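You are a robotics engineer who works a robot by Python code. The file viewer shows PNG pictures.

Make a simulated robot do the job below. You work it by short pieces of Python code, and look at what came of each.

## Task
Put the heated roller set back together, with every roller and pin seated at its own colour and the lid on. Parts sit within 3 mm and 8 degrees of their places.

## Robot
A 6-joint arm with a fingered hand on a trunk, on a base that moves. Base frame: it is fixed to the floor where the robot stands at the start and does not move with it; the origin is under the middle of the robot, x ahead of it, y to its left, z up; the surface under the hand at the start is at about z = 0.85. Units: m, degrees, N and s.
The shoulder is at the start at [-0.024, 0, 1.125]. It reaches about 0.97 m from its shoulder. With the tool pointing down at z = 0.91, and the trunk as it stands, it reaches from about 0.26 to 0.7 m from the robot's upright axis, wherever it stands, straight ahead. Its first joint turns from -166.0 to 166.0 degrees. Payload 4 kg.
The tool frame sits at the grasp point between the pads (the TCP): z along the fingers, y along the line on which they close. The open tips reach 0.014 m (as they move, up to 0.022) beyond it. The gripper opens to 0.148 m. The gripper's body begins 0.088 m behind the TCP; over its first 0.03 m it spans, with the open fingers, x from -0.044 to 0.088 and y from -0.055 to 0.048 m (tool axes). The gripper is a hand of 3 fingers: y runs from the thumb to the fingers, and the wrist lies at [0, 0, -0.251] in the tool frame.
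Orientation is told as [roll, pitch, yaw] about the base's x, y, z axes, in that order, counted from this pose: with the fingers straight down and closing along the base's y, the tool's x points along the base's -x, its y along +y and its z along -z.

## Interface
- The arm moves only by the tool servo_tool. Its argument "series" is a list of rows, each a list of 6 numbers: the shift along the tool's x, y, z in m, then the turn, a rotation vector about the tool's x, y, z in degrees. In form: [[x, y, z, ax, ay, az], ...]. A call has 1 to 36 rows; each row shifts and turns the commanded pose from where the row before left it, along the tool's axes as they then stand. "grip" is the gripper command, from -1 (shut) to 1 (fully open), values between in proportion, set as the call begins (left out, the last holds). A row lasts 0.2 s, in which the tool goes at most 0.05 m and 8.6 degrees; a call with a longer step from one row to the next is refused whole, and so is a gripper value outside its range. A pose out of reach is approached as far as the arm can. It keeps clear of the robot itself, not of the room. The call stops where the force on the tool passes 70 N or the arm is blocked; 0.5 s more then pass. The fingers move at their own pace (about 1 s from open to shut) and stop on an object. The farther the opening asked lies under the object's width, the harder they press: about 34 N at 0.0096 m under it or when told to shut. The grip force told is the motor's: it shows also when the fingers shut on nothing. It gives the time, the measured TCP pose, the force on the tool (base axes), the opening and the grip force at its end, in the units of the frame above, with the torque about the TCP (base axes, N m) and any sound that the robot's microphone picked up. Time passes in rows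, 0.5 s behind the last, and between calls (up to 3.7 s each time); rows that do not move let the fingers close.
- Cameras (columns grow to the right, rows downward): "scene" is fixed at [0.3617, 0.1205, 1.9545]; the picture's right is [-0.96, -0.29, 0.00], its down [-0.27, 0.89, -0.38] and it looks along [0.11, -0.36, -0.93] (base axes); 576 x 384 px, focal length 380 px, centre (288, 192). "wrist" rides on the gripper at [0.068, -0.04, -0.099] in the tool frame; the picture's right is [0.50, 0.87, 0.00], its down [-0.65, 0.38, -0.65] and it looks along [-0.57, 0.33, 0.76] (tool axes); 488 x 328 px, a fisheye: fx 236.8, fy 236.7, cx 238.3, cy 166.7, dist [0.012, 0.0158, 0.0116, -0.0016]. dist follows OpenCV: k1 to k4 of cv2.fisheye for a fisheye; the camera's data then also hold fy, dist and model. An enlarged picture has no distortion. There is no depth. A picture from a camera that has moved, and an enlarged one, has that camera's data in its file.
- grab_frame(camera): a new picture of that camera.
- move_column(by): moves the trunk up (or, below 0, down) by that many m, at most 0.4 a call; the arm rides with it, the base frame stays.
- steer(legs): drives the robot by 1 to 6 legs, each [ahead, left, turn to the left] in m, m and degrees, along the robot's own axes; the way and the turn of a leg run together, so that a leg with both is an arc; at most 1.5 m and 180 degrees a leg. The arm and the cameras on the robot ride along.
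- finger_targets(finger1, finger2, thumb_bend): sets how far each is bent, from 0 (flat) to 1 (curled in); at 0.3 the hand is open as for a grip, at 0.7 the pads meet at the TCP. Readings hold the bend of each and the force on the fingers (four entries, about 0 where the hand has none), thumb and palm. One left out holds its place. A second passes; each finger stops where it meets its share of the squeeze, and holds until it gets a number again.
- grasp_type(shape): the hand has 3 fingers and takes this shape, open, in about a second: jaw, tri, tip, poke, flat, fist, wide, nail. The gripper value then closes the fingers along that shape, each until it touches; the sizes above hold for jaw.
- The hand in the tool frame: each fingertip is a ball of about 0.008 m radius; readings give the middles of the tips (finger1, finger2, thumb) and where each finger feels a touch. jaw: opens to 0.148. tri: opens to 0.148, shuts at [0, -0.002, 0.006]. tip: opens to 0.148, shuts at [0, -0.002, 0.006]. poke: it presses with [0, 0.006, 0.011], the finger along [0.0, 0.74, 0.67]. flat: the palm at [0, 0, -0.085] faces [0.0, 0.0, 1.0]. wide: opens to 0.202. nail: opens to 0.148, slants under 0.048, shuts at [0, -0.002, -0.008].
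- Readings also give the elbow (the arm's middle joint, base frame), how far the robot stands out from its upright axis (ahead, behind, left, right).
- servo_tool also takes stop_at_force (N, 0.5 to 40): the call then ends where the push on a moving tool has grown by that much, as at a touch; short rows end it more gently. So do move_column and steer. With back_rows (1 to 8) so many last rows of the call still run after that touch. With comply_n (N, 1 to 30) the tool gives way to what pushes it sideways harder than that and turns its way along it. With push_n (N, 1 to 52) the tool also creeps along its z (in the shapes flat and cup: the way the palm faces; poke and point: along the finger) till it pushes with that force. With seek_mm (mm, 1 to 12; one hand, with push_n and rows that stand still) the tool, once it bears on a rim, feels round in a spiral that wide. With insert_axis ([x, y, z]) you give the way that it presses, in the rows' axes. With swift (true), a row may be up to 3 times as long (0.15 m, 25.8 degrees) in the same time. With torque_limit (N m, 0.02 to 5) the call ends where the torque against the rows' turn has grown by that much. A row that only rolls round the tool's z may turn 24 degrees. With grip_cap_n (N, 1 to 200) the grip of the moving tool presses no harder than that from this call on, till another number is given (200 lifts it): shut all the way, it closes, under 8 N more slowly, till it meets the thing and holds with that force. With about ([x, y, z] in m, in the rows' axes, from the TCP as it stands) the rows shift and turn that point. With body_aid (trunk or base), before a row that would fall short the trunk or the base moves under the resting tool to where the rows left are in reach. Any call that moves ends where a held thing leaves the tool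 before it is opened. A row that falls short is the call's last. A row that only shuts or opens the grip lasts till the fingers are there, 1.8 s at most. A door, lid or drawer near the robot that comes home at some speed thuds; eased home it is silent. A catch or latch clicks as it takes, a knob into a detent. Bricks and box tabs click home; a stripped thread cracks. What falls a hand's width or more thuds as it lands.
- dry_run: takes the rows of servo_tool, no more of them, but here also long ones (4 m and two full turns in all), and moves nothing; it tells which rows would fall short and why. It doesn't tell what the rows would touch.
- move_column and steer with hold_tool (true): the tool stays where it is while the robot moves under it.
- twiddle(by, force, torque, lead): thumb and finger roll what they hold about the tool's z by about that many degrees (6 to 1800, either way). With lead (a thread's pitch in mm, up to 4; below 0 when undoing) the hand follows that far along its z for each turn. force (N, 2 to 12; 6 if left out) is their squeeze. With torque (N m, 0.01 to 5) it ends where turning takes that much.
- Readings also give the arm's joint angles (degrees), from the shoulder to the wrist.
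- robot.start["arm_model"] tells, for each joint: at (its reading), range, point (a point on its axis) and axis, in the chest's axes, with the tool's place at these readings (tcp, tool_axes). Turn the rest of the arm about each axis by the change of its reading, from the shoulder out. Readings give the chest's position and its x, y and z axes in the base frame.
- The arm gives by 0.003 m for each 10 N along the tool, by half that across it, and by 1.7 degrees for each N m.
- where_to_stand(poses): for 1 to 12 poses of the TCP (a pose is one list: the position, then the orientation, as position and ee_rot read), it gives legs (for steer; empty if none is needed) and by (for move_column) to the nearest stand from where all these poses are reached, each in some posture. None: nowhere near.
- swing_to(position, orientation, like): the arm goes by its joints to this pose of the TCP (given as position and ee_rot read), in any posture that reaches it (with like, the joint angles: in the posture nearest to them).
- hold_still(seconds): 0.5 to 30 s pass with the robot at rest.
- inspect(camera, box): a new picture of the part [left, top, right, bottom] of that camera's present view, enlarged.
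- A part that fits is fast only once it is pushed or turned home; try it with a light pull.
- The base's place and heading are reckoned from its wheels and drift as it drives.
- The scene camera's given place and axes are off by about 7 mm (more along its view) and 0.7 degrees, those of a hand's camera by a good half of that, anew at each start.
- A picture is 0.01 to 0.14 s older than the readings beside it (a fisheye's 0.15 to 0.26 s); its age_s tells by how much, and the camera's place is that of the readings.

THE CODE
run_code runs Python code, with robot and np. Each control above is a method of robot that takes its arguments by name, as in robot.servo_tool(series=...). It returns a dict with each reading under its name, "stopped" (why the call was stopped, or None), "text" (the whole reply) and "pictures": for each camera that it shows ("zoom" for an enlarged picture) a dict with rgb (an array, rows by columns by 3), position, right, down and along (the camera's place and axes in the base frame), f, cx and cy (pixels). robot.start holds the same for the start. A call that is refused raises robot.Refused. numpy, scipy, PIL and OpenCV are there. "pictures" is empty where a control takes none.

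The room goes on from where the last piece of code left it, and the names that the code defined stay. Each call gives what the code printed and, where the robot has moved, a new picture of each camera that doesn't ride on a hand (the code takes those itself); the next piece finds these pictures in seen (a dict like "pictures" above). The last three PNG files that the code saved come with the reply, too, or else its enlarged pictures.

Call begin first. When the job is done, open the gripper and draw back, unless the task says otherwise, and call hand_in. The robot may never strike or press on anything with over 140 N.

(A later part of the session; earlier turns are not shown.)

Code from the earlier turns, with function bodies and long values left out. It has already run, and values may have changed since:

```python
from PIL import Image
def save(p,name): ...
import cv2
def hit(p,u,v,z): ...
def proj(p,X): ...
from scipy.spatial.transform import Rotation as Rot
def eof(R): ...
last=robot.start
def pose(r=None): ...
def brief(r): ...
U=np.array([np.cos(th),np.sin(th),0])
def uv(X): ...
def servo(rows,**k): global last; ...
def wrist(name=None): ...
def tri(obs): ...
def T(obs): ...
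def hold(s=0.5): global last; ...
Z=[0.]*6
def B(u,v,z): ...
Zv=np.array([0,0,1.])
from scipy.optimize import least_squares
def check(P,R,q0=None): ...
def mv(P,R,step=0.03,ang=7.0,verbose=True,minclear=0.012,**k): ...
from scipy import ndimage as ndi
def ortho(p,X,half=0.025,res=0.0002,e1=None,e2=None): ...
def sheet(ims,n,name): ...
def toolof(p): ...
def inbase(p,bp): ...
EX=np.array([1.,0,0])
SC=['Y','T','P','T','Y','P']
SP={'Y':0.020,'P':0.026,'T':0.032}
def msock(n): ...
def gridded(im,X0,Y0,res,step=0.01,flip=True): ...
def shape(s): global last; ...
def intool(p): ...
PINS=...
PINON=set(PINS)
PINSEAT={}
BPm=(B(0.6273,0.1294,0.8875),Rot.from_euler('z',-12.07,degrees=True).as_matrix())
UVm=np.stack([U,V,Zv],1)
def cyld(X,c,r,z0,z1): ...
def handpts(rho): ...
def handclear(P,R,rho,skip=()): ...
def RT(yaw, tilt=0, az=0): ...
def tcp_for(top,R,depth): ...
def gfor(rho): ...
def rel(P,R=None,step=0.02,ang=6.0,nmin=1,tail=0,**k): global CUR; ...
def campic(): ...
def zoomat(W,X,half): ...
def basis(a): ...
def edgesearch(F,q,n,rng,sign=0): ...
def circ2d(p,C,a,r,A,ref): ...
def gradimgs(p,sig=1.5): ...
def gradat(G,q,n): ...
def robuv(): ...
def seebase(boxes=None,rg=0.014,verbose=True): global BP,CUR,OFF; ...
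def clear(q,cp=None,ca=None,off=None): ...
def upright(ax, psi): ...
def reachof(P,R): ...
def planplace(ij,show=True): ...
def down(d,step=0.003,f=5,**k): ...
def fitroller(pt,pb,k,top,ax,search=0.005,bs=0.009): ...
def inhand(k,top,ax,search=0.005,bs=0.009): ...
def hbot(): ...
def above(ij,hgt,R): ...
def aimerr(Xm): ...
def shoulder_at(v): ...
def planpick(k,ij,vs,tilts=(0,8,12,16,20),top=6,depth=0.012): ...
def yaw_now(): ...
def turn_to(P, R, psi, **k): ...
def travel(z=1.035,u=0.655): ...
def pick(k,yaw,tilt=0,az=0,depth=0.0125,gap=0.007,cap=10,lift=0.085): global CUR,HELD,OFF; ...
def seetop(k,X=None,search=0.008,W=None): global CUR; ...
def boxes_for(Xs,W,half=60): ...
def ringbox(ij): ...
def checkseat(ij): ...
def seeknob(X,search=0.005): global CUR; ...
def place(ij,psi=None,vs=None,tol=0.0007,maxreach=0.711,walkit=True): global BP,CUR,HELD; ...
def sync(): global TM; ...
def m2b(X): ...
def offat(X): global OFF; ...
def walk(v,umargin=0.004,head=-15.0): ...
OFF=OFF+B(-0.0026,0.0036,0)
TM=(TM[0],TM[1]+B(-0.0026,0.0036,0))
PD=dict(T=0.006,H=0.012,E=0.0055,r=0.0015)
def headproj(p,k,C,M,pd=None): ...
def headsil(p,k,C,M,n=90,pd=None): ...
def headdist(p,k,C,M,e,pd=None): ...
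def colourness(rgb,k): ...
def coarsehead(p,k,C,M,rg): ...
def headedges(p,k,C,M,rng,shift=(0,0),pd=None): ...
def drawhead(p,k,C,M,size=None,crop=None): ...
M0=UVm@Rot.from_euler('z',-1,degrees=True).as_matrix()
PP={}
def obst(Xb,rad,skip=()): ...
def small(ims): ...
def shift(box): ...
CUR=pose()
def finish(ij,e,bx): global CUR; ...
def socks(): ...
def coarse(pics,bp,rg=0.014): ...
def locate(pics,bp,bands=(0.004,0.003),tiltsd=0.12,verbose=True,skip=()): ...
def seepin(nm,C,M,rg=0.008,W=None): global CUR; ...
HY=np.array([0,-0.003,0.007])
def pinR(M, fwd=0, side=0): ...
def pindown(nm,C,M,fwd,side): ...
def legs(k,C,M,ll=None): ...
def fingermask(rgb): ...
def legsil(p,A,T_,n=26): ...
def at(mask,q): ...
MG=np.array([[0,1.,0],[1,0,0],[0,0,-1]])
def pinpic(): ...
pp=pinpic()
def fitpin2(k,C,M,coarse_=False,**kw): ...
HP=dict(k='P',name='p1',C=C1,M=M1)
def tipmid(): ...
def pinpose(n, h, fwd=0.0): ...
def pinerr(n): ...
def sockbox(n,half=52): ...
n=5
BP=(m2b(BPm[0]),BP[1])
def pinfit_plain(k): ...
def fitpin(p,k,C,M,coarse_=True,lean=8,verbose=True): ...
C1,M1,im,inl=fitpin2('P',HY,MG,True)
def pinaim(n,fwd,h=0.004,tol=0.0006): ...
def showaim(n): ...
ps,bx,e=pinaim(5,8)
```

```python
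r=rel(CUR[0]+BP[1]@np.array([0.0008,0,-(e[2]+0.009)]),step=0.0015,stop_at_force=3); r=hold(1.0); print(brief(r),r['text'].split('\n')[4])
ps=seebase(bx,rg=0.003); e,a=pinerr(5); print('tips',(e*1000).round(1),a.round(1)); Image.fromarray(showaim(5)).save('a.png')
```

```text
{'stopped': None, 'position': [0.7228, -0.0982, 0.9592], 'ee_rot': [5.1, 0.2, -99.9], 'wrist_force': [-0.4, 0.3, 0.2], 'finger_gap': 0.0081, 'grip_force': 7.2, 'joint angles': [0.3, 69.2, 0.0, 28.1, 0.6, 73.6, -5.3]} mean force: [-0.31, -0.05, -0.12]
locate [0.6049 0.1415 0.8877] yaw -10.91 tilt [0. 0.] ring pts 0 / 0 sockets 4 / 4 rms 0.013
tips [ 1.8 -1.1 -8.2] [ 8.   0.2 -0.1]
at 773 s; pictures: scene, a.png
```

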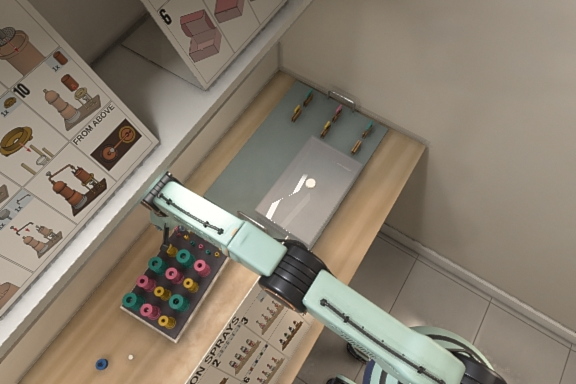

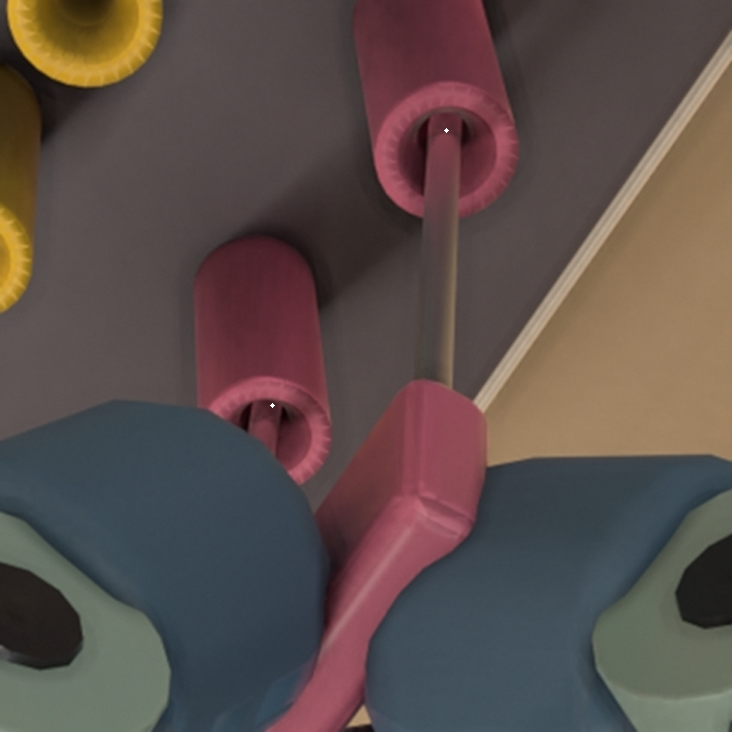

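```python
def headerr(n): return (CUR[0]+CUR[1]@HP['C']-BP[0])@BP[1]-msock(n)
hd=headerr(5); print('head',hd*1000)
Rn=Rot.from_rotvec(-BP[1][:,1]*np.radians(1.0)).as_matrix()@CUR[1]
r=rel(CUR[0]+BP[1]@np.array([-0.001-hd[0],-hd[1]*0.7,-0.010]),Rn,step=0.0015,stop_at_force=3.5); r=hold(1.0); print(brief(r),r['text'].split('\n')[4])
ps=seebase(bx,rg=0.003); print('head',headerr(5)*1000,'tips',pinerr(5)[0]*1000)
r=rel(CUR[0]+BP[1]@np.array([0,0,-0.007]),step=0.001,stop_at_force=3); r=hold(1.0); print(brief(r),r['text'].split('\n')[4])
ps=seebase(bx,rg=0.003); print('head',headerr(5)*1000,'tips',pinerr(5)[0]*1000); Image.fromarray(showaim(5)).save('a.png')
```

```text
head [-5.3237 -1.2846 41.7655]
{'stopped': None, 'position': [0.7262, -0.0977, 0.949], 'ee_rot': [5.7, -0.2, -99.9], 'wrist_force': [-1.4, 0.1, -1.6], 'finger_gap': 0.0081, 'grip_force': 6.9, 'joint angles': [0.1, 70.1, 0.0, 27.9, 0.3, 72.3, -5.0]} mean force: [-0.61, -0.21, -0.34]
locate [0.6054 0.142  0.8872] yaw -10.8 tilt [ 0.02 -0.  ] ring pts 0 / 0 sockets 3 / 3 rms 0.021
head [-1.9513  0.6784 31.6367] tips [  5.6895   0.7043 -18.2819]
STOPPED stopped in row 6: the force on the tool changed by as much as was asked; the commanded pose now lies on the row's line, as far along as the tool got
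{'stopped': None, 'position': [0.7269, -0.0987, 0.9459], 'ee_rot': [5.7, -0.1, -99.9], 'wrist_force': [0.3, 0.1, 0.2], 'finger_gap': 0.0082, 'grip_force': 6.9, 'joint angles': [0.1, 70.5, 0.0, 27.6, 0.4, 72.2, -5.0]} mean force: [-0.65, 0.09, 0.76]
locate [0.6071 0.1421 0.8875] yaw -10.76 tilt [0.02 0.  ] ring pts 0 / 0 sockets 3 / 3 rms 0.027
head [-1.5539  0.5932 27.98  ] tips [  6.1127   0.5323 -21.9346]
at 779 s; pictures: scene, a.png
```

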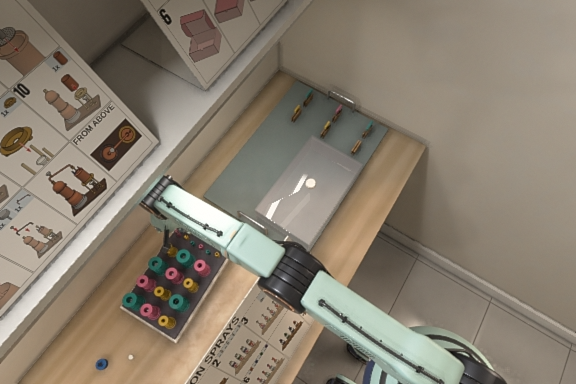

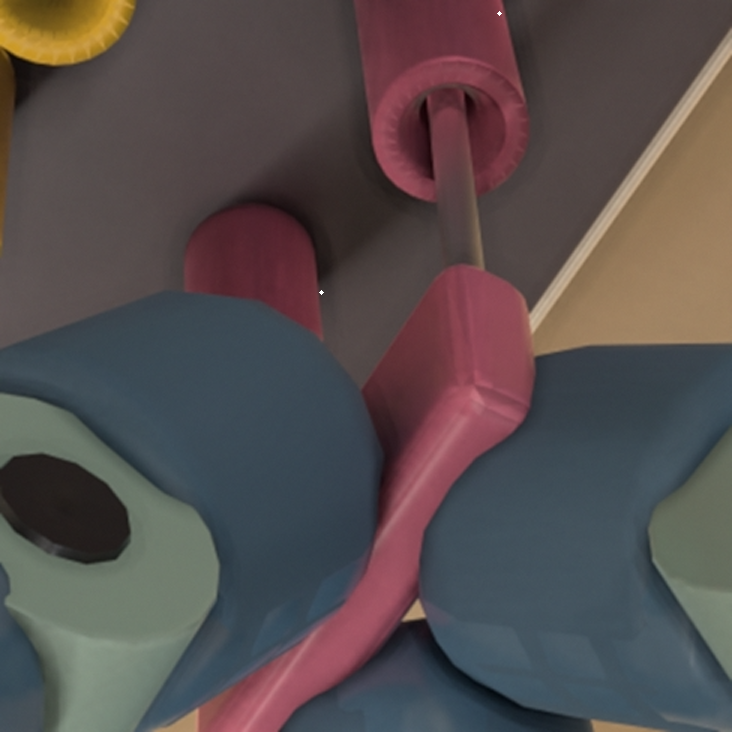

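```python
def fitseated(p,n):
    # p in the base's frame
    k=SC[n]; C=msock(n)+[0,0,0.0285]; M=np.eye(3); s,v=coarsehead(p,k,C,M,0.004); C=hit(p,*(proj(p,C)+s),C[2])
    for rng in (8,4):
        e=headedges(p,k,C,M,rng)
        so=least_squares(lambda x:np.r_[headdist(p,k,C+x[:3],Rot.from_rotvec(x[3:]).as_matrix()@M,e),Rot.from_matrix(Rot.from_rotvec(x[3:]).as_matrix()@M).as_rotvec()/np.radians([.3,2,2])],np.zeros(6),loss='soft_l1',x_scale=[.001]*3+[.01]*3)
        C=C+so.x[:3]; M=Rot.from_rotvec(so.x[3:]).as_matrix()@M
    print('pin',n,k,'head off mm',((C-msock(n)-[0,0,0.0285])*1000).round(1),'rot',np.degrees(Rot.from_matrix(M).as_rotvec()).round(1),'inl',(np.abs(so.fun[:-3])<1.5).sum())
    return drawhead(p,k,C,M)
def pinrelease(n):
    servo([Z]*4,grip=gfor(0.0185)); rel(CUR[0]+[0,0,0.018],step=0.004); servo([Z],grip=gfor(0.03)); rel(CUR[0]+[0,0,0.015]-U*0.012,step=0.008); hold()
    PINSEAT[n]=HP['name']; W=campic()
    try: seebase([[150,10,290,150]],rg=0.004)
    except RuntimeError as ex: print(ex)
    return fitseated(inbase(zoomat(W,BP[0]+BP[1]@(msock(n)+[0,0,0.015]),48),BP),n)
Image.fromarray(pinrelease(5)).save('a.png'); wrist('b.png')
```

```text
locate [0.6059 0.141  0.8881] yaw -10.97 tilt [-0.03 -0.02] ring pts 0 / 0 sockets 5 / 5 rms 0.067
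pin 5 P head off mm [-4.4  1.4  1. ] rot [ 0.4 -3.7  0.5] inl 67
at 784 s; pictures: scene, a.png, b.png
```

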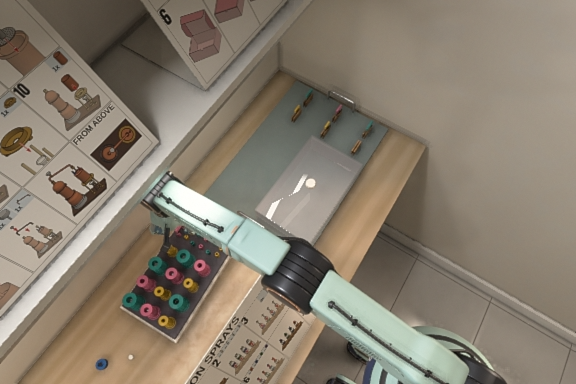

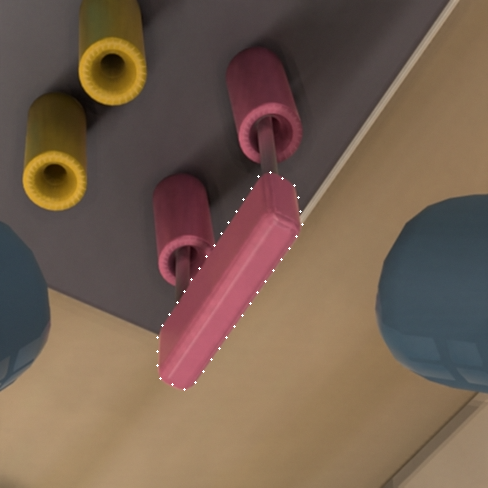

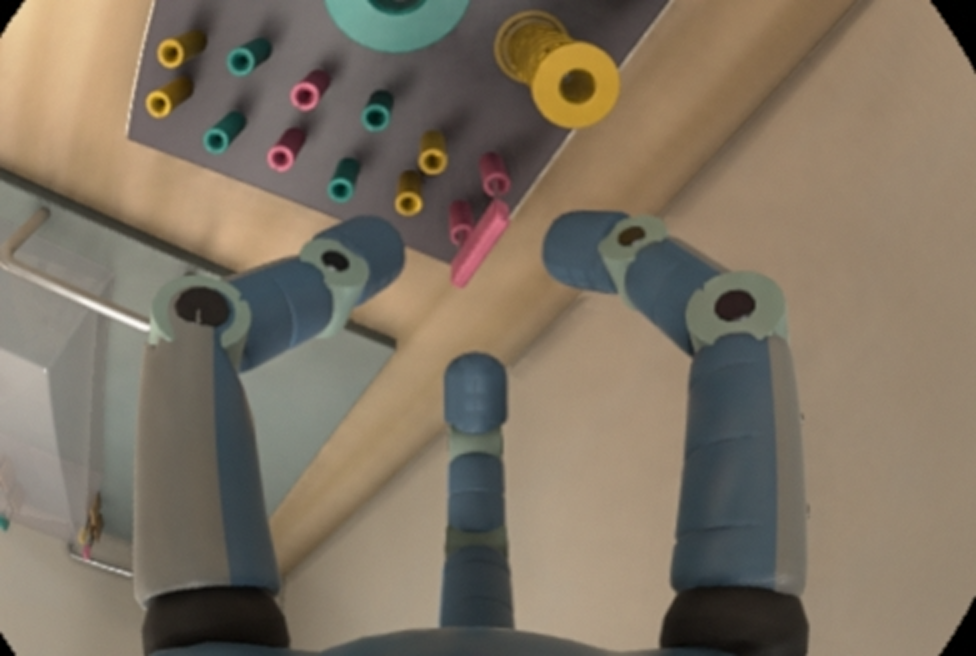

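```python
def pinviews(ns,poses):
    out=[]
    for (u,v,z,yaw,tilt) in poses:
        turn_to(m2b(B(u,v,z)),RT(yaw,tilt),yaw); hold(); W=campic()
        q=proj(W,BP[0]+BP[1]@np.array([uv(B(u,v,z)-BPm[0])[0].clip(0.04,0.07),-0.06,0.01])); x,y=int(q[0]),int(max(q[1],70))
        ps=seebase([[x-70,y-70,x+70,y+70]],rg=0.005)
        out.append({n:inbase(zoomat(W,BP[0]+BP[1]@(msock(n)+[0,0,0.012]),42),BP) for n in ns})
    return out
def fitmulti(ps,n):
    k=SC[n]; C0=msock(n)+[0,0,0.0285]; M=np.eye(3)
    C,e=tri([(p,proj(p,C0)+coarsehead(p,k,C0,M,0.005)[0]) for p in ps])
    for rng in (7,4):
        E=[headedges(p,k,C,M,rng) for p in ps]
        so=least_squares(lambda x:np.concatenate([headdist(p,k,C+x[:3],Rot.from_rotvec(x[3:]).as_matrix()@M,e) for p,e in zip(ps,E)]),np.zeros(6),loss='soft_l1',x_scale=[.001]*3+[.01]*3)
        C=C+so.x[:3]; M=Rot.from_rotvec(so.x[3:]).as_matrix()@M
    print('pin',n,k,'head off mm',((C-C0)*1000).round(2),'rot',np.degrees(Rot.from_matrix(M).as_rotvec()).round(1),'res',np.median(np.abs(so.fun)).round(2))
    return C,M,[drawhead(p,k,C,M) for p in ps]
servo([Z],grip=0.6)
vw=pinviews([5],[(0.745,0.06,0.99,-120,10),(0.73,0.05,0.995,-30,6)])
C,M,ims=fitmulti([v[5] for v in vw],5); print(vw[0][5]['position'])
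im=gridded(ortho(vw[0][5],msock(5)+[0,0.013,0.005],(0.012,0.035),0.00008,EX,-Zv)[0],0,0.005,0.00008,0.005)
sheet(ims,2,'a.png'); Image.fromarray(im).save('b.png')
```

```text
locate [0.6054 0.1427 0.8881] yaw -11.07 tilt [-0.    0.03] ring pts 19 / 19 sockets 5 / 5 rms 0.031
locate [0.6063 0.1439 0.8866] yaw -11.03 tilt [-0.    0.03] ring pts 21 / 21 sockets 6 / 6 rms 0.008
pin 5 P head off mm [-3.45  0.04 -1.43] rot [-0.8 -0.6 -0.8] res 0.57
[0.103  0.0069 0.2017]
at 791 s; pictures: scene, a.png, b.png
```

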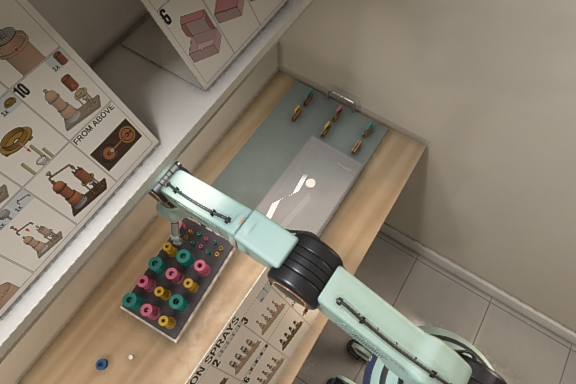

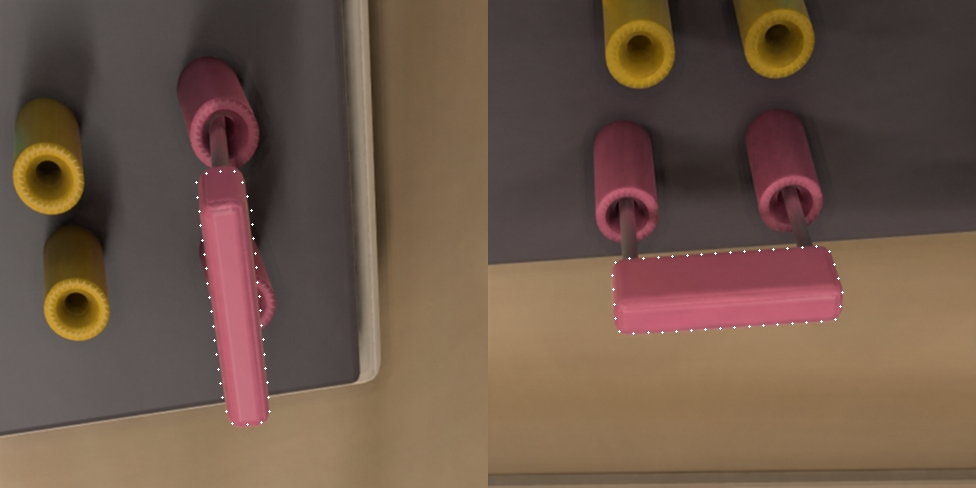

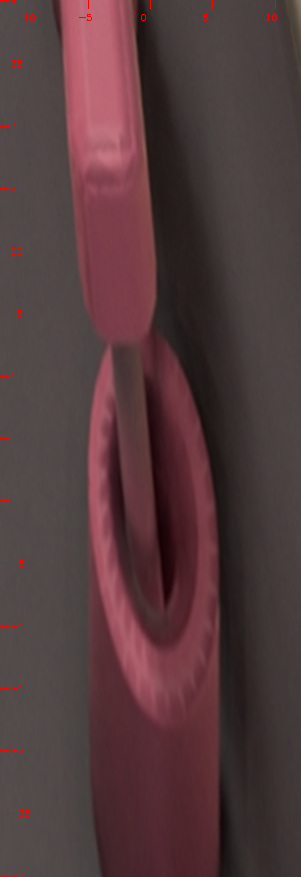

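```python
ps=[v[5] for v in vw]; C5,M5=C.copy(),M.copy()
for it in range(2):
    E=[headedges(p,'P',C5,M5,5,pd=PD) for p in ps]
    def res(x):
        pd=dict(T=x[6],H=x[7],E=x[8],r=x[9]); Mx=Rot.from_rotvec(x[3:6]).as_matrix()
        return np.r_[np.concatenate([headdist(p,'P',x[:3],Mx,e,pd) for p,e in zip(ps,E)]),(x[3]-0)/0.003,(x[4]+0.08)/0.01]
    so=least_squares(res,np.r_[C5,0,-0.08,0,PD['T'],PD['H'],PD['E'],PD['r']],loss='soft_l1',x_scale=[.001]*3+[.01]*3+[.001]*4)
    print((so.x[:3]-msock(5))*1000,np.degrees(so.x[3:6]),so.x[6:]*1000,np.median(np.abs(so.fun)))
    C5=so.x[:3]; M5=Rot.from_rotvec(so.x[3:6]).as_matrix(); PD=dict(T=so.x[6],H=so.x[7],E=so.x[8],r=so.x[9])
C1,M1,im,inl=fitpin(pp,'P',HY,MG)
sheet([drawhead(p,'P',C5,M5) for p in ps],2,'a.png')
```

```text
[-3.2637  0.0492 26.7131] [ 0.0655 -6.1006  0.1705] [ 6.1712 14.1296  5.9562  1.9887] 0.25538056350217175
[-3.2585  0.0699 26.682 ] [ 0.0712 -6.317   0.1424] [ 6.1344 14.3097  6.0001  2.0085] 0.28330390048455456
pin C [-2.9 -2.6 10.6] rot [-2.   0.8  0.9] tips [[10.8, -0.6, 60.9], [-15.2, -1.0, 61.2]] inl [53, 59, 51, 7, 12, 0]
at 791 s; pictures: a.png
```

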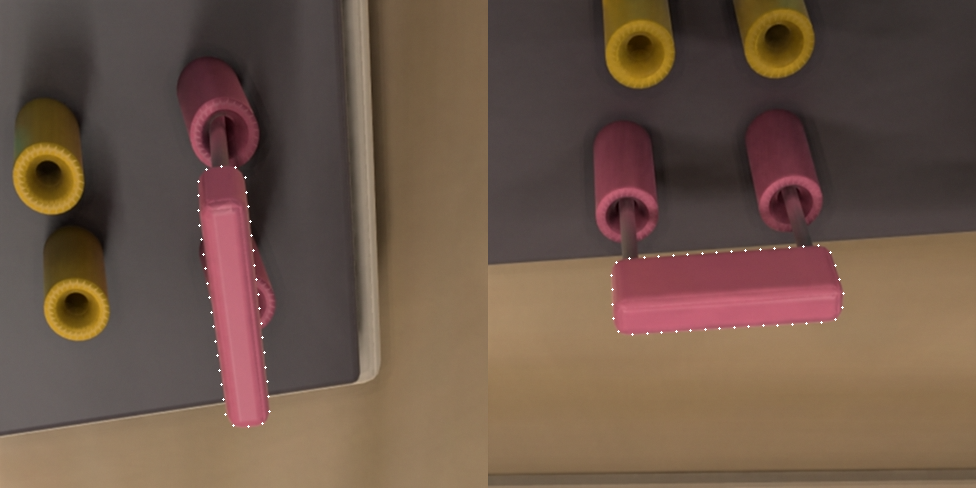

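```python
PD=dict(T=0.0061,H=0.0142,E=0.006,r=0.002); LL=0.0419; HZ=0.0267
C1,M1,im,inl=fitpin(pp,'P',HY,MG)
def headxy(p,n,C=None):
    # head's place with its height known; p in the base's frame
    k=SC[n]; C=msock(n)+[0,0,HZ] if C is None else C.copy(); Fc=colourness(p['rgb'],k); fm=ndi.binary_dilation(ndi.binary_opening(fingermask(p['rgb']),iterations=2),iterations=2)
    MM=lambda C,yaw=0: Rot.from_euler('yz',[(C[0]-msock(n)[0])/0.045,yaw]).as_matrix()
    s,v=coarsehead(p,k,C,MM(C),0.005); C=hit(p,*(proj(p,C)+s),C[2]); yaw=0
    for rng in (9,5):
        q,nn=headsil(p,k,C,MM(C,yaw),140); e,g,ok=edgesearch(Fc[...,None],q,nn,rng,-1); ok&=(g>0.3*np.percentile(g,70))&~at(fm,e+nn*3); e=e[ok]
        f=lambda x:np.r_[headdist(p,k,C+[x[0],x[1],0],MM(C+[x[0],0,0],x[2]),e),x[2]/0.03]
        so=least_squares(f,np.r_[0,0,yaw],loss='cauchy',f_scale=1.5,x_scale=[.001,.001,.01]); C=C+[so.x[0],so.x[1],0]; yaw=so.x[2]
    print('head',n,'xy mm',((C-msock(n))[:2]*1000).round(2),'yaw',np.degrees(yaw).round(1),'inl',(np.abs(so.fun)<1.5).sum(),'/',len(e))
    return C,drawhead(p,k,C,MM(C,yaw))
def lookhead(n,relocate=True):
    W=campic()
    if relocate: seebase(sockbox(n,62),rg=0.003,verbose=False)
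    return headxy(inbase(zoomat(W,BP[0]+BP[1]@(msock(n)+[0,0,0.018]),46),BP),n)
for p in ps: headxy(p,5)
servo([Z],grip=gfor(0.029))
Rn=pinR(BP[1],10,0); Hw=BP[0]+BP[1]@C5; Pn=Hw-Rn@np.array([0,-0.012,0.006])
print(reachof(Pn+Zv*0.04,Rn),handclear(Pn-OFF,Rn,0.029,skip=(('s',5),)))
mv(Pn+[0,0,0.04],Rn); hold(); C,im=lookhead(5)
Pn=BP[0]+BP[1]@C-Rn@np.array([0,-0.012,0.006]); rel(Pn+[0,0,0.02],Rn); r=rel(Pn,step=0.004,stop_at_force=3); hold(); C,im=lookhead(5)
print('head in tool',(BP[0]+BP[1]@C-CUR[0])@CUR[1]*1000,last['fingertips'],last['bend']); Image.fromarray(im).save('a.png')
```

```text
pin C [-2.4 -2.8  9.7] rot [-1.5  1.7  0.6] tips [[12.0, -1.5, 57.1], [-14.0, -1.7, 57.9]] inl [52, 57, 51, 5, 10, 7]
head 5 xy mm [-3.35  0.07] yaw -0.1 inl 88 / 110
head 5 xy mm [-3.31  0.06] yaw 0.1 inl 141 / 140
0.7066340460720855 (0.013986601981699253, ('s', 4))
head 5 xy mm [-3.54  0.18] yaw 0.1 inl 91 / 90
Traceback (most recent call last):
  File "code95", line 23, in <module>
    Pn=BP[0]+BP[1]@C-Rn@np.array([0,-0.012,0.006]); rel(Pn+[0,0,0.02],Rn); r=rel(Pn,step=0.004,stop_at_force=3); hold(); C,im=lookhead(5)
                                                                                                                              ~~~~~~~~^^^
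  File "code95", line 16, in lookhead
    if relocate: seebase(sockbox(n,62),rg=0.003,verbose=False)
                 ~~~~~~~^^^^^^^^^^^^^^^^^^^^^^^^^^^^^^^^^^^^^^
  File "code42", line 23, in seebase
    BP=locate(ps,bp,bands=(0.004,0.003),verbose=verbose); CUR=toolof(W)
  File "code79", line 41, in locate
    if len(obs)<35 and len(so_)<3: raise RuntimeError('too few base points')
                                   ^^^^^^^^^^^^^^^^^^^^^^^^^^^^^^^^^^^^^^^^^
RuntimeError: too few base points
at 798 s; pictures: scene, 1408_zoom.png, 1409_zoom.png, 1416_zoom.png
```

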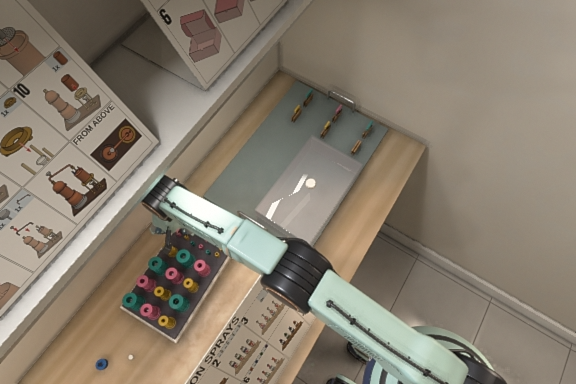

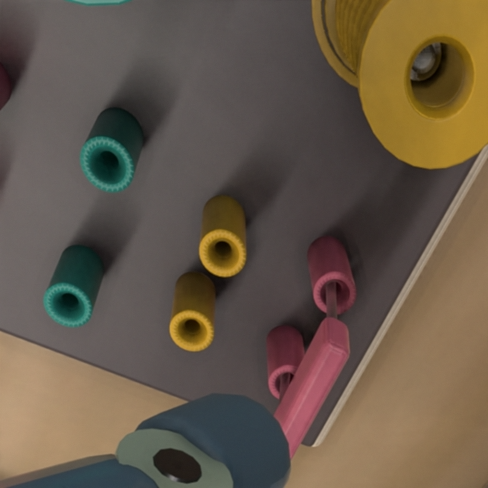

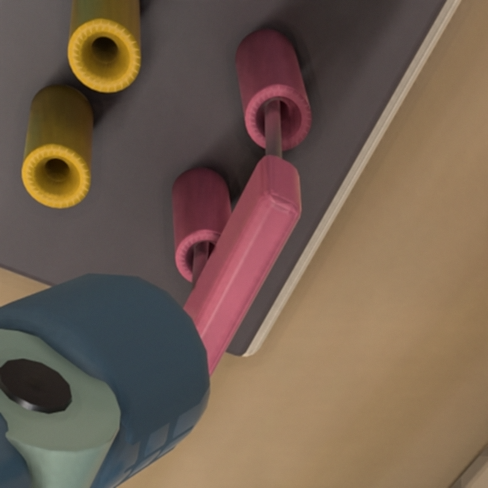

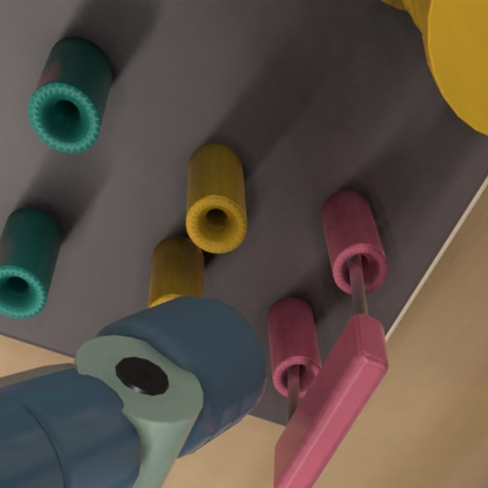

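```python
def socks():
    return [(n,msock(n)+[0,s*SP[SC[n]]/2,0]) for n in range(6) for s in (-1,1) if n not in PINSEAT or s>0]
def fingers(**k):
    global last
    last=robot.finger_targets(**k); return last
ps=seebase([[110,20,250,160]],rg=0.003); C,im=lookhead(5,False)
print('head in tool',(BP[0]+BP[1]@C-CUR[0])@CUR[1]*1000,last['fingertips'],last['bend'])
ims=[im]; b=0.60
for i in range(12):
    r=fingers(thumb_bend=b); C,im=lookhead(5,False); x=(C-msock(5))[0]; print(b,r['fingertips'][2],r['finger forces'])
    if x>-0.0005: break
    b+=0.008 if x<-0.0031 else 0.006
sheet([ims[0],im],2,'a.png')
```

```text
locate [0.6055 0.1421 0.8884] yaw -10.97 tilt [0.09 0.02] ring pts 0 / 0 sockets 4 / 4 rms 0.048
head 5 xy mm [-3.45  0.02] yaw 0.5 inl 86 / 128
head in tool [ -0.5126 -10.1459   7.7028] [[0.0249, 0.0142, 0.0061], [-0.0246, 0.0131, 0.006], [-0.0005, -0.0295, 0.0064]] [0.59, 0.59, 0.59]
head 5 xy mm [-3.48  0.04] yaw 0.5 inl 88 / 128
0.6 [-0.0008, -0.0264, 0.0062] [0.1, 0.0, 0.1, 0.0, 0.0, 0.0]
head 5 xy mm [-3.47  0.04] yaw 0.5 inl 87 / 128
0.608 [-0.0008, -0.0264, 0.0062] [0.1, 0.1, 0.0, 0.0, 0.1, 0.1]
head 5 xy mm [-3.47  0.04] yaw 0.5 inl 86 / 126
0.616 [-0.0001, -0.0247, 0.0056] [0.0, 0.1, 0.1, 0.0, 0.0, 0.1]
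head 5 xy mm [-3.48  0.05] yaw 0.5 inl 84 / 116
0.624 [-0.0003, -0.023, 0.0052] [0.0, 0.0, 0.0, 0.0, 0.1, 0.0]
head 5 xy mm [-3.16  0.03] yaw 0.6 inl 88 / 112
0.632 [0.0006, -0.021, 0.006] [0.0, 0.1, 0.1, 0.0, 0.0, 0.0]
head 5 xy mm [-1.28 -0.09] yaw 0.2 inl 82 / 113
0.64 [-0.0003, -0.0184, 0.0061] [0.1, 0.0, 0.0, 0.1, 0.0, 0.0]
head 5 xy mm [-1.29 -0.1 ] yaw 0.2 inl 82 / 113
0.646 [-0.0003, -0.0184, 0.0061] [0.0, 0.0, 0.0, 0.0, 0.1, 0.1]
head 5 xy mm [ 0.28 -0.1 ] yaw 0.6 inl 88 / 112
0.652 [-0.0003, -0.017, 0.006] [0.1, 0.1, 0.0, 0.0, 0.0, 0.0]
at 806 s; pictures: scene, a.png
```

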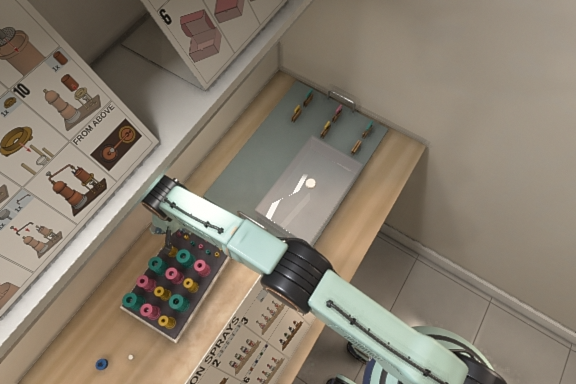

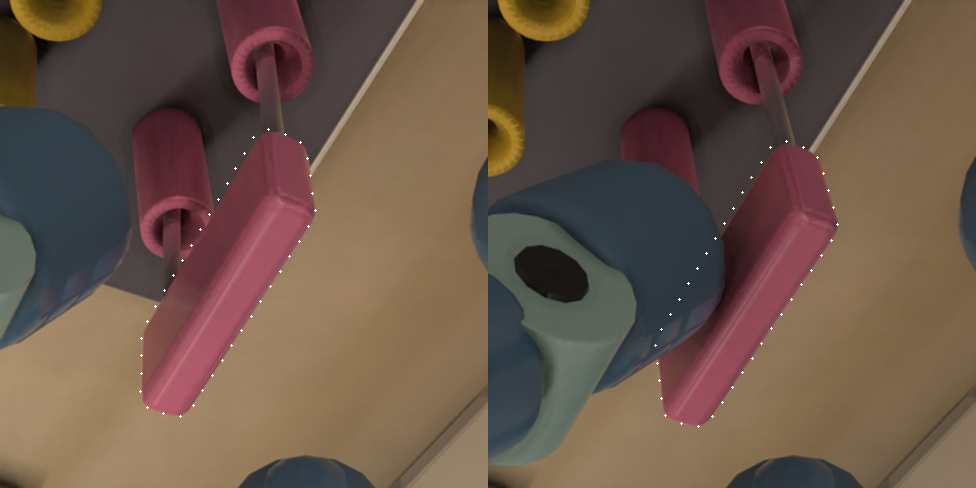

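```python
for i in range(3):
    rel(CUR[0]+BP[1][:,0]*0.0008,nmin=2); hold()
    seebase([[110,20,250,160]],rg=0.002,verbose=False); C,im=lookhead(5,False)
    if (C-msock(5))[0]>0.00095: break
fingers(thumb_bend=0.59); hold(2.0); seebase([[110,20,250,160]],rg=0.002); C,im2=lookhead(5,False); sheet([im,im2],2,'a.png')
```

```text
head 5 xy mm [ 1.68 -0.06] yaw -0.2 inl 89 / 113
locate [0.6057 0.1411 0.8892] yaw -10.92 tilt [0.01 0.  ] ring pts 0 / 0 sockets 3 / 3 rms 0.022
head 5 xy mm [ 1.95 -0.14] yaw -0.2 inl 111 / 140
at 810 s; pictures: scene, a.png
```

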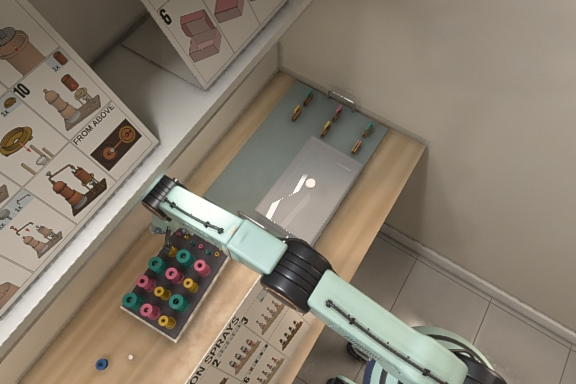

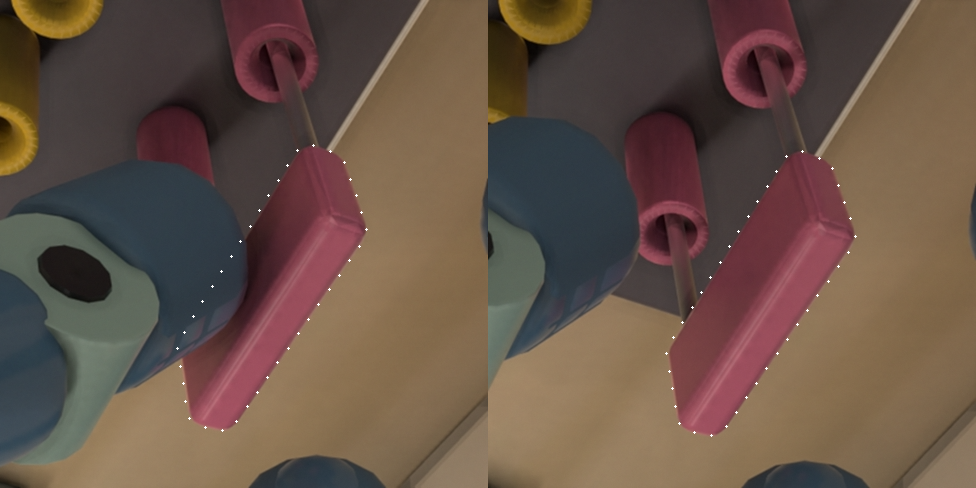

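```python
for t in (10,30):
    hold(t); seebase([[110,20,250,160]],rg=0.002,verbose=False); C,im2=lookhead(5,False)
Image.fromarray(im2).save('a.png')
```

```text
head 5 xy mm [ 1.97 -0.13] yaw -0.1 inl 111 / 140
head 5 xy mm [ 1.96 -0.14] yaw -0.1 inl 109 / 140
at 850 s; pictures: scene, a.png
```

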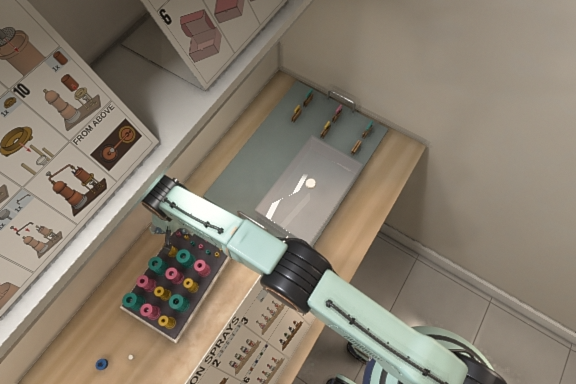

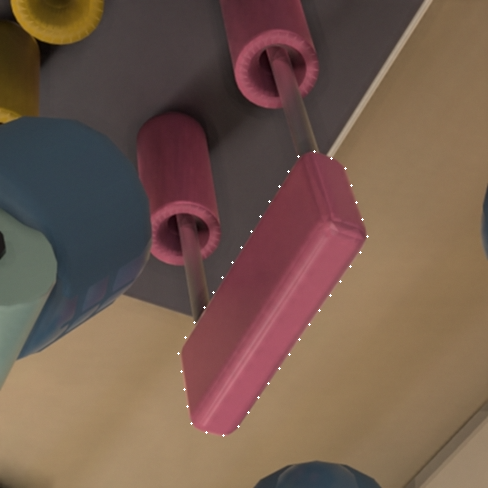

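```python
def seepin(nm,C,M,rg=0.008,W=None):
    global CUR
    k=PINS[nm][0]; W=W or campic(); p=zoomat(W,C,max(30,int((0.024+rg)/np.linalg.norm(C-W['position'])*237))); CUR=toolof(p)
    s,v=coarsehead(p,k,C,M,rg); q=proj(p,C)+s; C1=hit(p,*q,C[2]); M1=M; z0=0.9133; Mr=TM[0]@M0
    fm=ndi.binary_dilation(ndi.binary_opening(fingermask(p['rgb']),iterations=2),iterations=2); Fc=colourness(p['rgb'],k)
    for rng in (10,5):
        q,nn=headsil(p,k,C1,M1,100); e,g,ok=edgesearch(Fc[...,None],q,nn,rng,-1); ok&=(g>0.3*np.percentile(g,70))&~at(fm,e+nn*3); e=e[ok]
        def res(x):
            M2=Rot.from_rotvec(x[3:]).as_matrix()@M1; rv=Rot.from_matrix(Mr.T@M2).as_rotvec()
            return np.r_[headdist(p,k,C1+x[:3],M2,e)/1.5,(C1[2]+x[2]-z0)/0.0005,rv[0]/np.radians(0.2),rv[1]/np.radians(2)]
        so=least_squares(res,np.zeros(6),loss='soft_l1',x_scale=[.001]*3+[.01]*3); C1=C1+so.x[:3]; M1=Rot.from_rotvec(so.x[3:]).as_matrix()@M1
    print('seepin',nm,'off',((C1-C)@UVm*1000).round(1),'z',C1[2].round(4),'rpy',Rot.from_matrix(UVm.T@M1).as_euler('xyz',degrees=True).round(1),'score',round(v,2),'inl',(np.abs(so.fun[:-3])<1).sum())
    if v<0.5: save(p,'a.png'); raise RuntimeError('pin not seen well')
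    return C1,M1,p
HY=np.array([0,-0.003,0.007])
def pinpick(nm,fwd=0,side=0,vs=-0.28):
    global HP,OFF
    k=PINS[nm][0]; travel(); servo([Z],grip=gfor(0.024)); walk(vs); offat(PP[nm][0])
    C=PP[nm][0]+OFF; C[2]=0.9133; M=TM[0]@M0; Rg=pinR(M,fwd,side); Pg=C-Rg@HY
    c=handclear(Pg-OFF,Rg,0.024,skip=(nm,)); print('room',c,'reach',reachof(Pg+Zv*0.09,Rg)); assert c[0]>0.007
    turn_to(Pg+[0,0,0.10],Rg,-90); mv(Pg+[0,0,0.035],Rg); hold()
    C,M,p=seepin(nm,C,M); C,M,p=pindown(nm,C,M,fwd,side); im0=drawhead(p,k,C,M)
    servo([Z]*2,grip=-1,grip_cap_n=7); r=servo([Z]*3); print(r['finger_gap'],r['finger forces'],r['fingertips'],r.get('mean force'))
    r=rel(CUR[0]+[0,0,0.035],step=0.004,stop_at_force=4); rel(CUR[0]+[0,0,0.045],step=0.012); r=hold(); PINON.discard(nm)
    C1,M1,im,inl=fitpin2(k,HY,MG,True,lean=10); HP=dict(k=k,name=nm,C=C1,M=M1)
    return [cv2.resize(im0,(732,732)),im]
servo([Z],grip=gfor(0.029)); rel(CUR[0]+[0,0,0.035],step=0.005)
sheet(pinpick('y1'),2,'a.png')
```

```text
steer [[-0.0054, -0.3689, 0.0]] None [-0.083, -0.2602, -15.1] dt 3.6 [0.5452, -0.4272, 1.0354] [10.0, 0.0, -101.1]
robot (array([-0.0147, -0.2727]), -15.1) off [-0.014  0.014  0.   ]
room (0.014284655580343102, 'holdery1') reach 0.6033046457944333
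seepin y1 off [ 1.1 -4.5 -1.6] z 0.9117 rpy [ 0.  -2.2  0.1] score 0.87 inl 92
seepin y1 off [ 0.4  0.2 -0.6] z 0.9112 rpy [ 0.  -2.5 -0.2] score 0.87 inl 88
seepin y1 off [-0.4 -0.9 -0.1] z 0.911 rpy [ 0.  -2.9 -0.3] score 0.84 inl 86
grasp error [ 0.1 -0.1 -1.4]
seepin y1 off [ 0.4 -0.2 -0.2] z 0.9108 rpy [ 0.  -2.9 -0.3] score 0.83 inl 90
grasp error [-0.1 -1.5 -0.4]
seepin y1 off [ 0.5  0.6 -0.3] z 0.9105 rpy [-0.  -2.8 -0.3] score 0.82 inl 92
grasp error [-0.7  0.2  0.4]
0.0082 [5.0, 4.0, 0.0, 0.1, 8.8, 0.0] [[0.0073, 0.005, 0.0055], [-0.0076, 0.0057, 0.0033], [-0.0001, -0.0109, 0.0064]] [-0.26, -0.11, 0.0]
pin C [-0.3 -2.4  5.9] rot [-2.5 -0.3  0.2] tips [[9.5, -0.3, 53.7], [-10.5, -0.4, 53.6]] inl [47, 58, 50, 2, 14, 7]
at 874 s; pictures: scene, a.png
```

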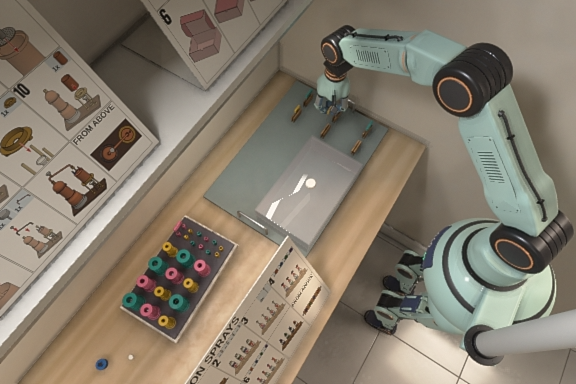

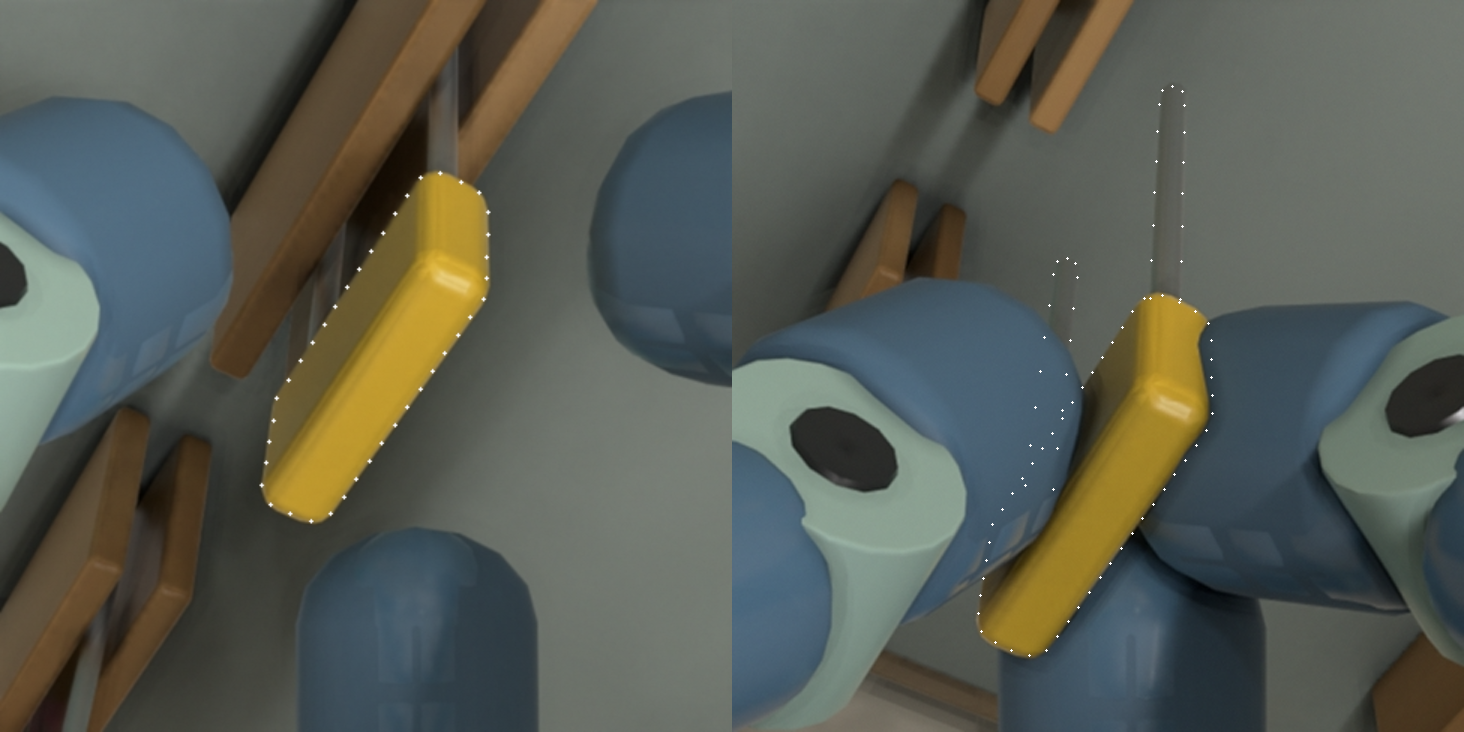

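```python
def sockbox(n,half=62):
    W=campic(); q=proj(W,BP[0]+BP[1]@(msock(n)+[-0.02 if n>1 else (0.0 if n==1 else 0.012),0,0])); y=int(max(half,q[1]-8)); return [[int(q[0]-half),y-half,int(q[0]+half),y+half]]
def pinbring(n):
    global BP
    travel(); walk(0.07,umargin=0.003); hold(); BP=(m2b(BPm[0]),BP[1])
    im,inl=pinfit_plain(HP['k'])
    if inl[2]<30 or inl[3]+inl[5]<6: Image.fromarray(im).save('a.png'); raise RuntimeError('weak pin fit')
    P,R=pinpose(min(n,3),0.055,3); mv(P,R); hold(); seebase([[150,10,280,140],[220,10,350,140]]); sync()
    return im
n=4; im=pinbring(n)
for fwd in (4,5): P,R=pinpose(n,0.005,fwd); print(fwd,round(reachof(P,R),4),handclear(P-OFF-Zv*0.027+U*0.005,R,0.017,skip=(('s',n),)))
ps,bx,e=pinaim(n,4.5); sheet([im,showaim(n)],2,'a.png')
```

```text
steer [[0.0018, 0.3442, 0.0]] None [0.0066, 0.0662, -14.4] dt 3.6 [0.6299, -0.094, 1.0337] [0.0, 0.0, -104.5]
robot (array([-0.0103,  0.0657]), -14.4) off [-0.0207  0.0139  0.    ]
pin C [-0.1 -2.2  5.3] rot [-6.5  0.3  0.2] tips [[10.1, 3.3, 52.8], [-9.9, 3.2, 52.9]] inl [48, 63, 50, 1, 20, 7]
locate [0.607  0.1425 0.8874] yaw -11.0 tilt [-0.11  0.02] ring pts 0 / 0 sockets 16 / 16 rms 0.073
4 0.7289 (-0.004679614146951248, ('pin', 5))
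5 0.7236 (-0.0037260225451104505, ('pin', 5))
locate [0.6072 0.1423 0.8874] yaw -10.97 tilt [-0.03 -0.01] ring pts 0 / 0 sockets 8 / 8 rms 0.06
tips [-3.6  1.8 11.3] lean fwd/side, yaw [4.9 0.1 0. ]
tips [-3.   0.6  3.3] lean fwd/side, yaw [4.8 0.2 0. ]
tips [-3.   0.6  3.3] lean fwd/side, yaw [4.9 0.2 0. ]
tips [-3.  -0.2  4.4] lean fwd/side, yaw [4.8 0.1 0. ]
tips [-3.  -0.2  4.4] lean fwd/side, yaw [4.8 0.1 0. ]
tips [-2.2 -1.6  3.2] lean fwd/side, yaw [4.9 0.2 0. ]
tips [-2.3 -1.6  3.2] lean fwd/side, yaw [4.9 0.2 0. ]
Traceback (most recent call last):
  File "code100", line 12, in <module>
    ps,bx,e=pinaim(n,4.5); sheet([im,showaim(n)],2,'a.png')
            ~~~~~~^^^^^^^
  File "code89", line 13, in pinaim
    raise RuntimeError('aim does not settle')
RuntimeError: aim does not settle
at 896 s; pictures: scene, 1546_zoom.png, 1550_zoom.png, 1554_zoom.png
```

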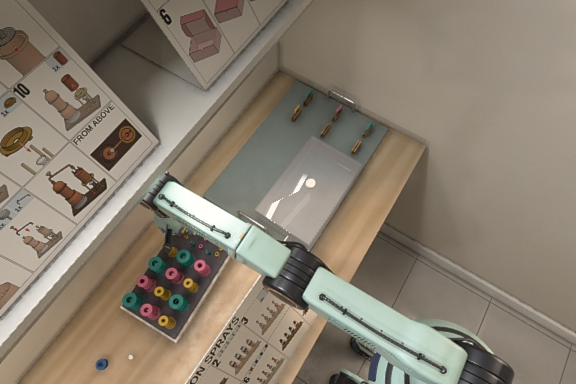

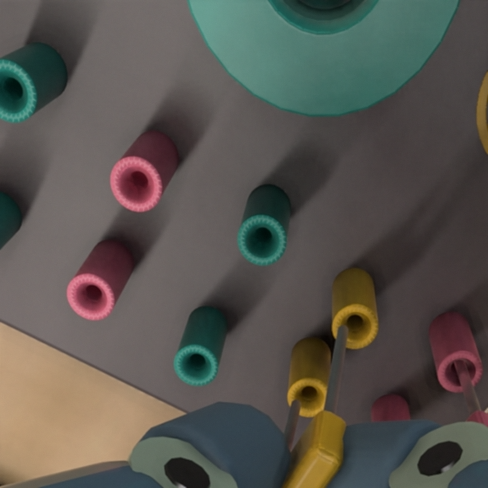

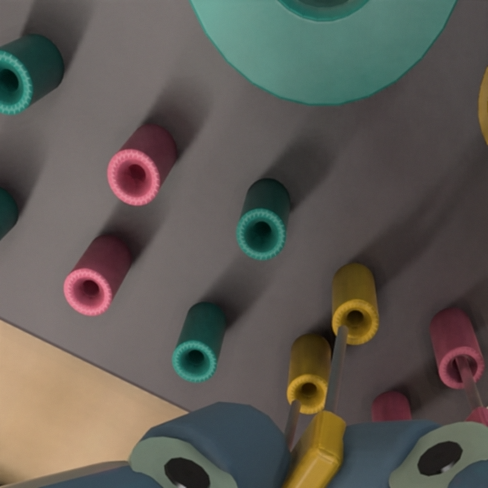

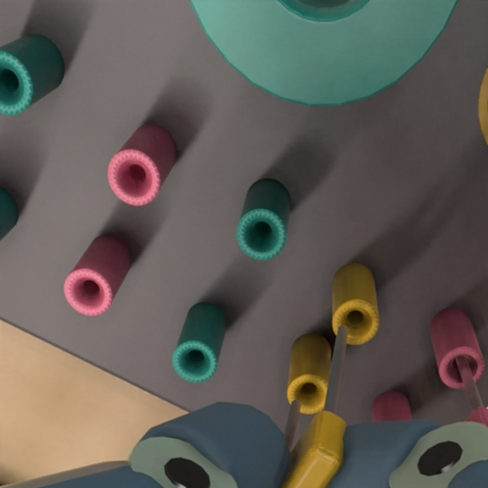

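```python
print(last['joint angles'],last['position']); P0=pose()[0]
r=rel(CUR[0]+Zv*0.025-U*0.02,step=0.005); hold(); print(r['text']); print('moved',(pose()[0]-P0)@UVm)
im,inl=pinfit_plain('Y'); hold(10); C1,M1,im2,inl=fitpin2('Y',HY,MG,True,lean=12); print(last['fingertips'],last['finger forces']); sheet([im,im2],2,'a.png')
```

```text
[-1.7, 76.6, 0.0, 11.2, -0.4, 89.7, -2.2] [0.699, -0.0938, 0.9676]
time_s: 898.0
position: [0.6828, -0.0902, 0.9904]
ee_rot: [-1.6, -0.2, -100.7]
wrist_force: [0.3, -0.4, 0.1]
torque: [-0.01, 0.01, 0.01]
finger_gap: 0.0072
grip_force: 6.9
shape: jaw
bend: [0.7, 0.7, 0.68]
finger forces: [5.4, 4.9, 0.1, 0.0, 6.7, 0.0]
fingertips: [[0.0058, 0.0061, 0.0041], [-0.007, 0.0057, 0.004], [-0.0001, -0.0109, 0.0064]]
touch: [[0.0033, 0.0016, 0.0036], [-0.0049, 0.0015, 0.0048], [-0.0002, -0.0062, 0.0059]]
joint angles: [-1.7, 63.2, 0.0, 35.0, -0.4, 79.4, -2.1]
elbow: [0.3527, -0.0143, 1.2786]
joints allow a turn about the tool's z of: [170.0, -170.0]
trunk travel left (down, up): [-0.315, 0.002]
robot x, y, heading: [0.0066, 0.0664, -14.4]
stands out: [0.744, 0.26, 0.36, 0.26]
chest position: [-0.0276, 0.0741, 1.1692]
chest axes: [[0.9652, -0.2519, -0.0707], [0.2525, 0.9676, 0.0], [0.0684, -0.0179, 0.9975]]
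stops so far: 1
moved [-0.0166 -0.0005  0.0229]
pin C [ 0.  -2.1  5.2] rot [-6.7  0.2  0.1] tips [[10.2, 3.5, 52.7], [-9.8, 3.5, 52.8]] inl [52, 62, 50, 1, 23, 7]
pin C [ 0.  -2.   5.2] rot [-6.7  0.2  0. ] tips [[10.2, 3.5, 52.7], [-9.8, 3.5, 52.8]] inl [49, 58, 49, 1, 22, 7]
[[0.0058, 0.0061, 0.0041], [-0.007, 0.0057, 0.004], [-0.0001, -0.0109, 0.0064]] [5.6, 5.0, 0.1, 0.0, 6.6, 0.0]
at 910 s; pictures: scene, a.png
```

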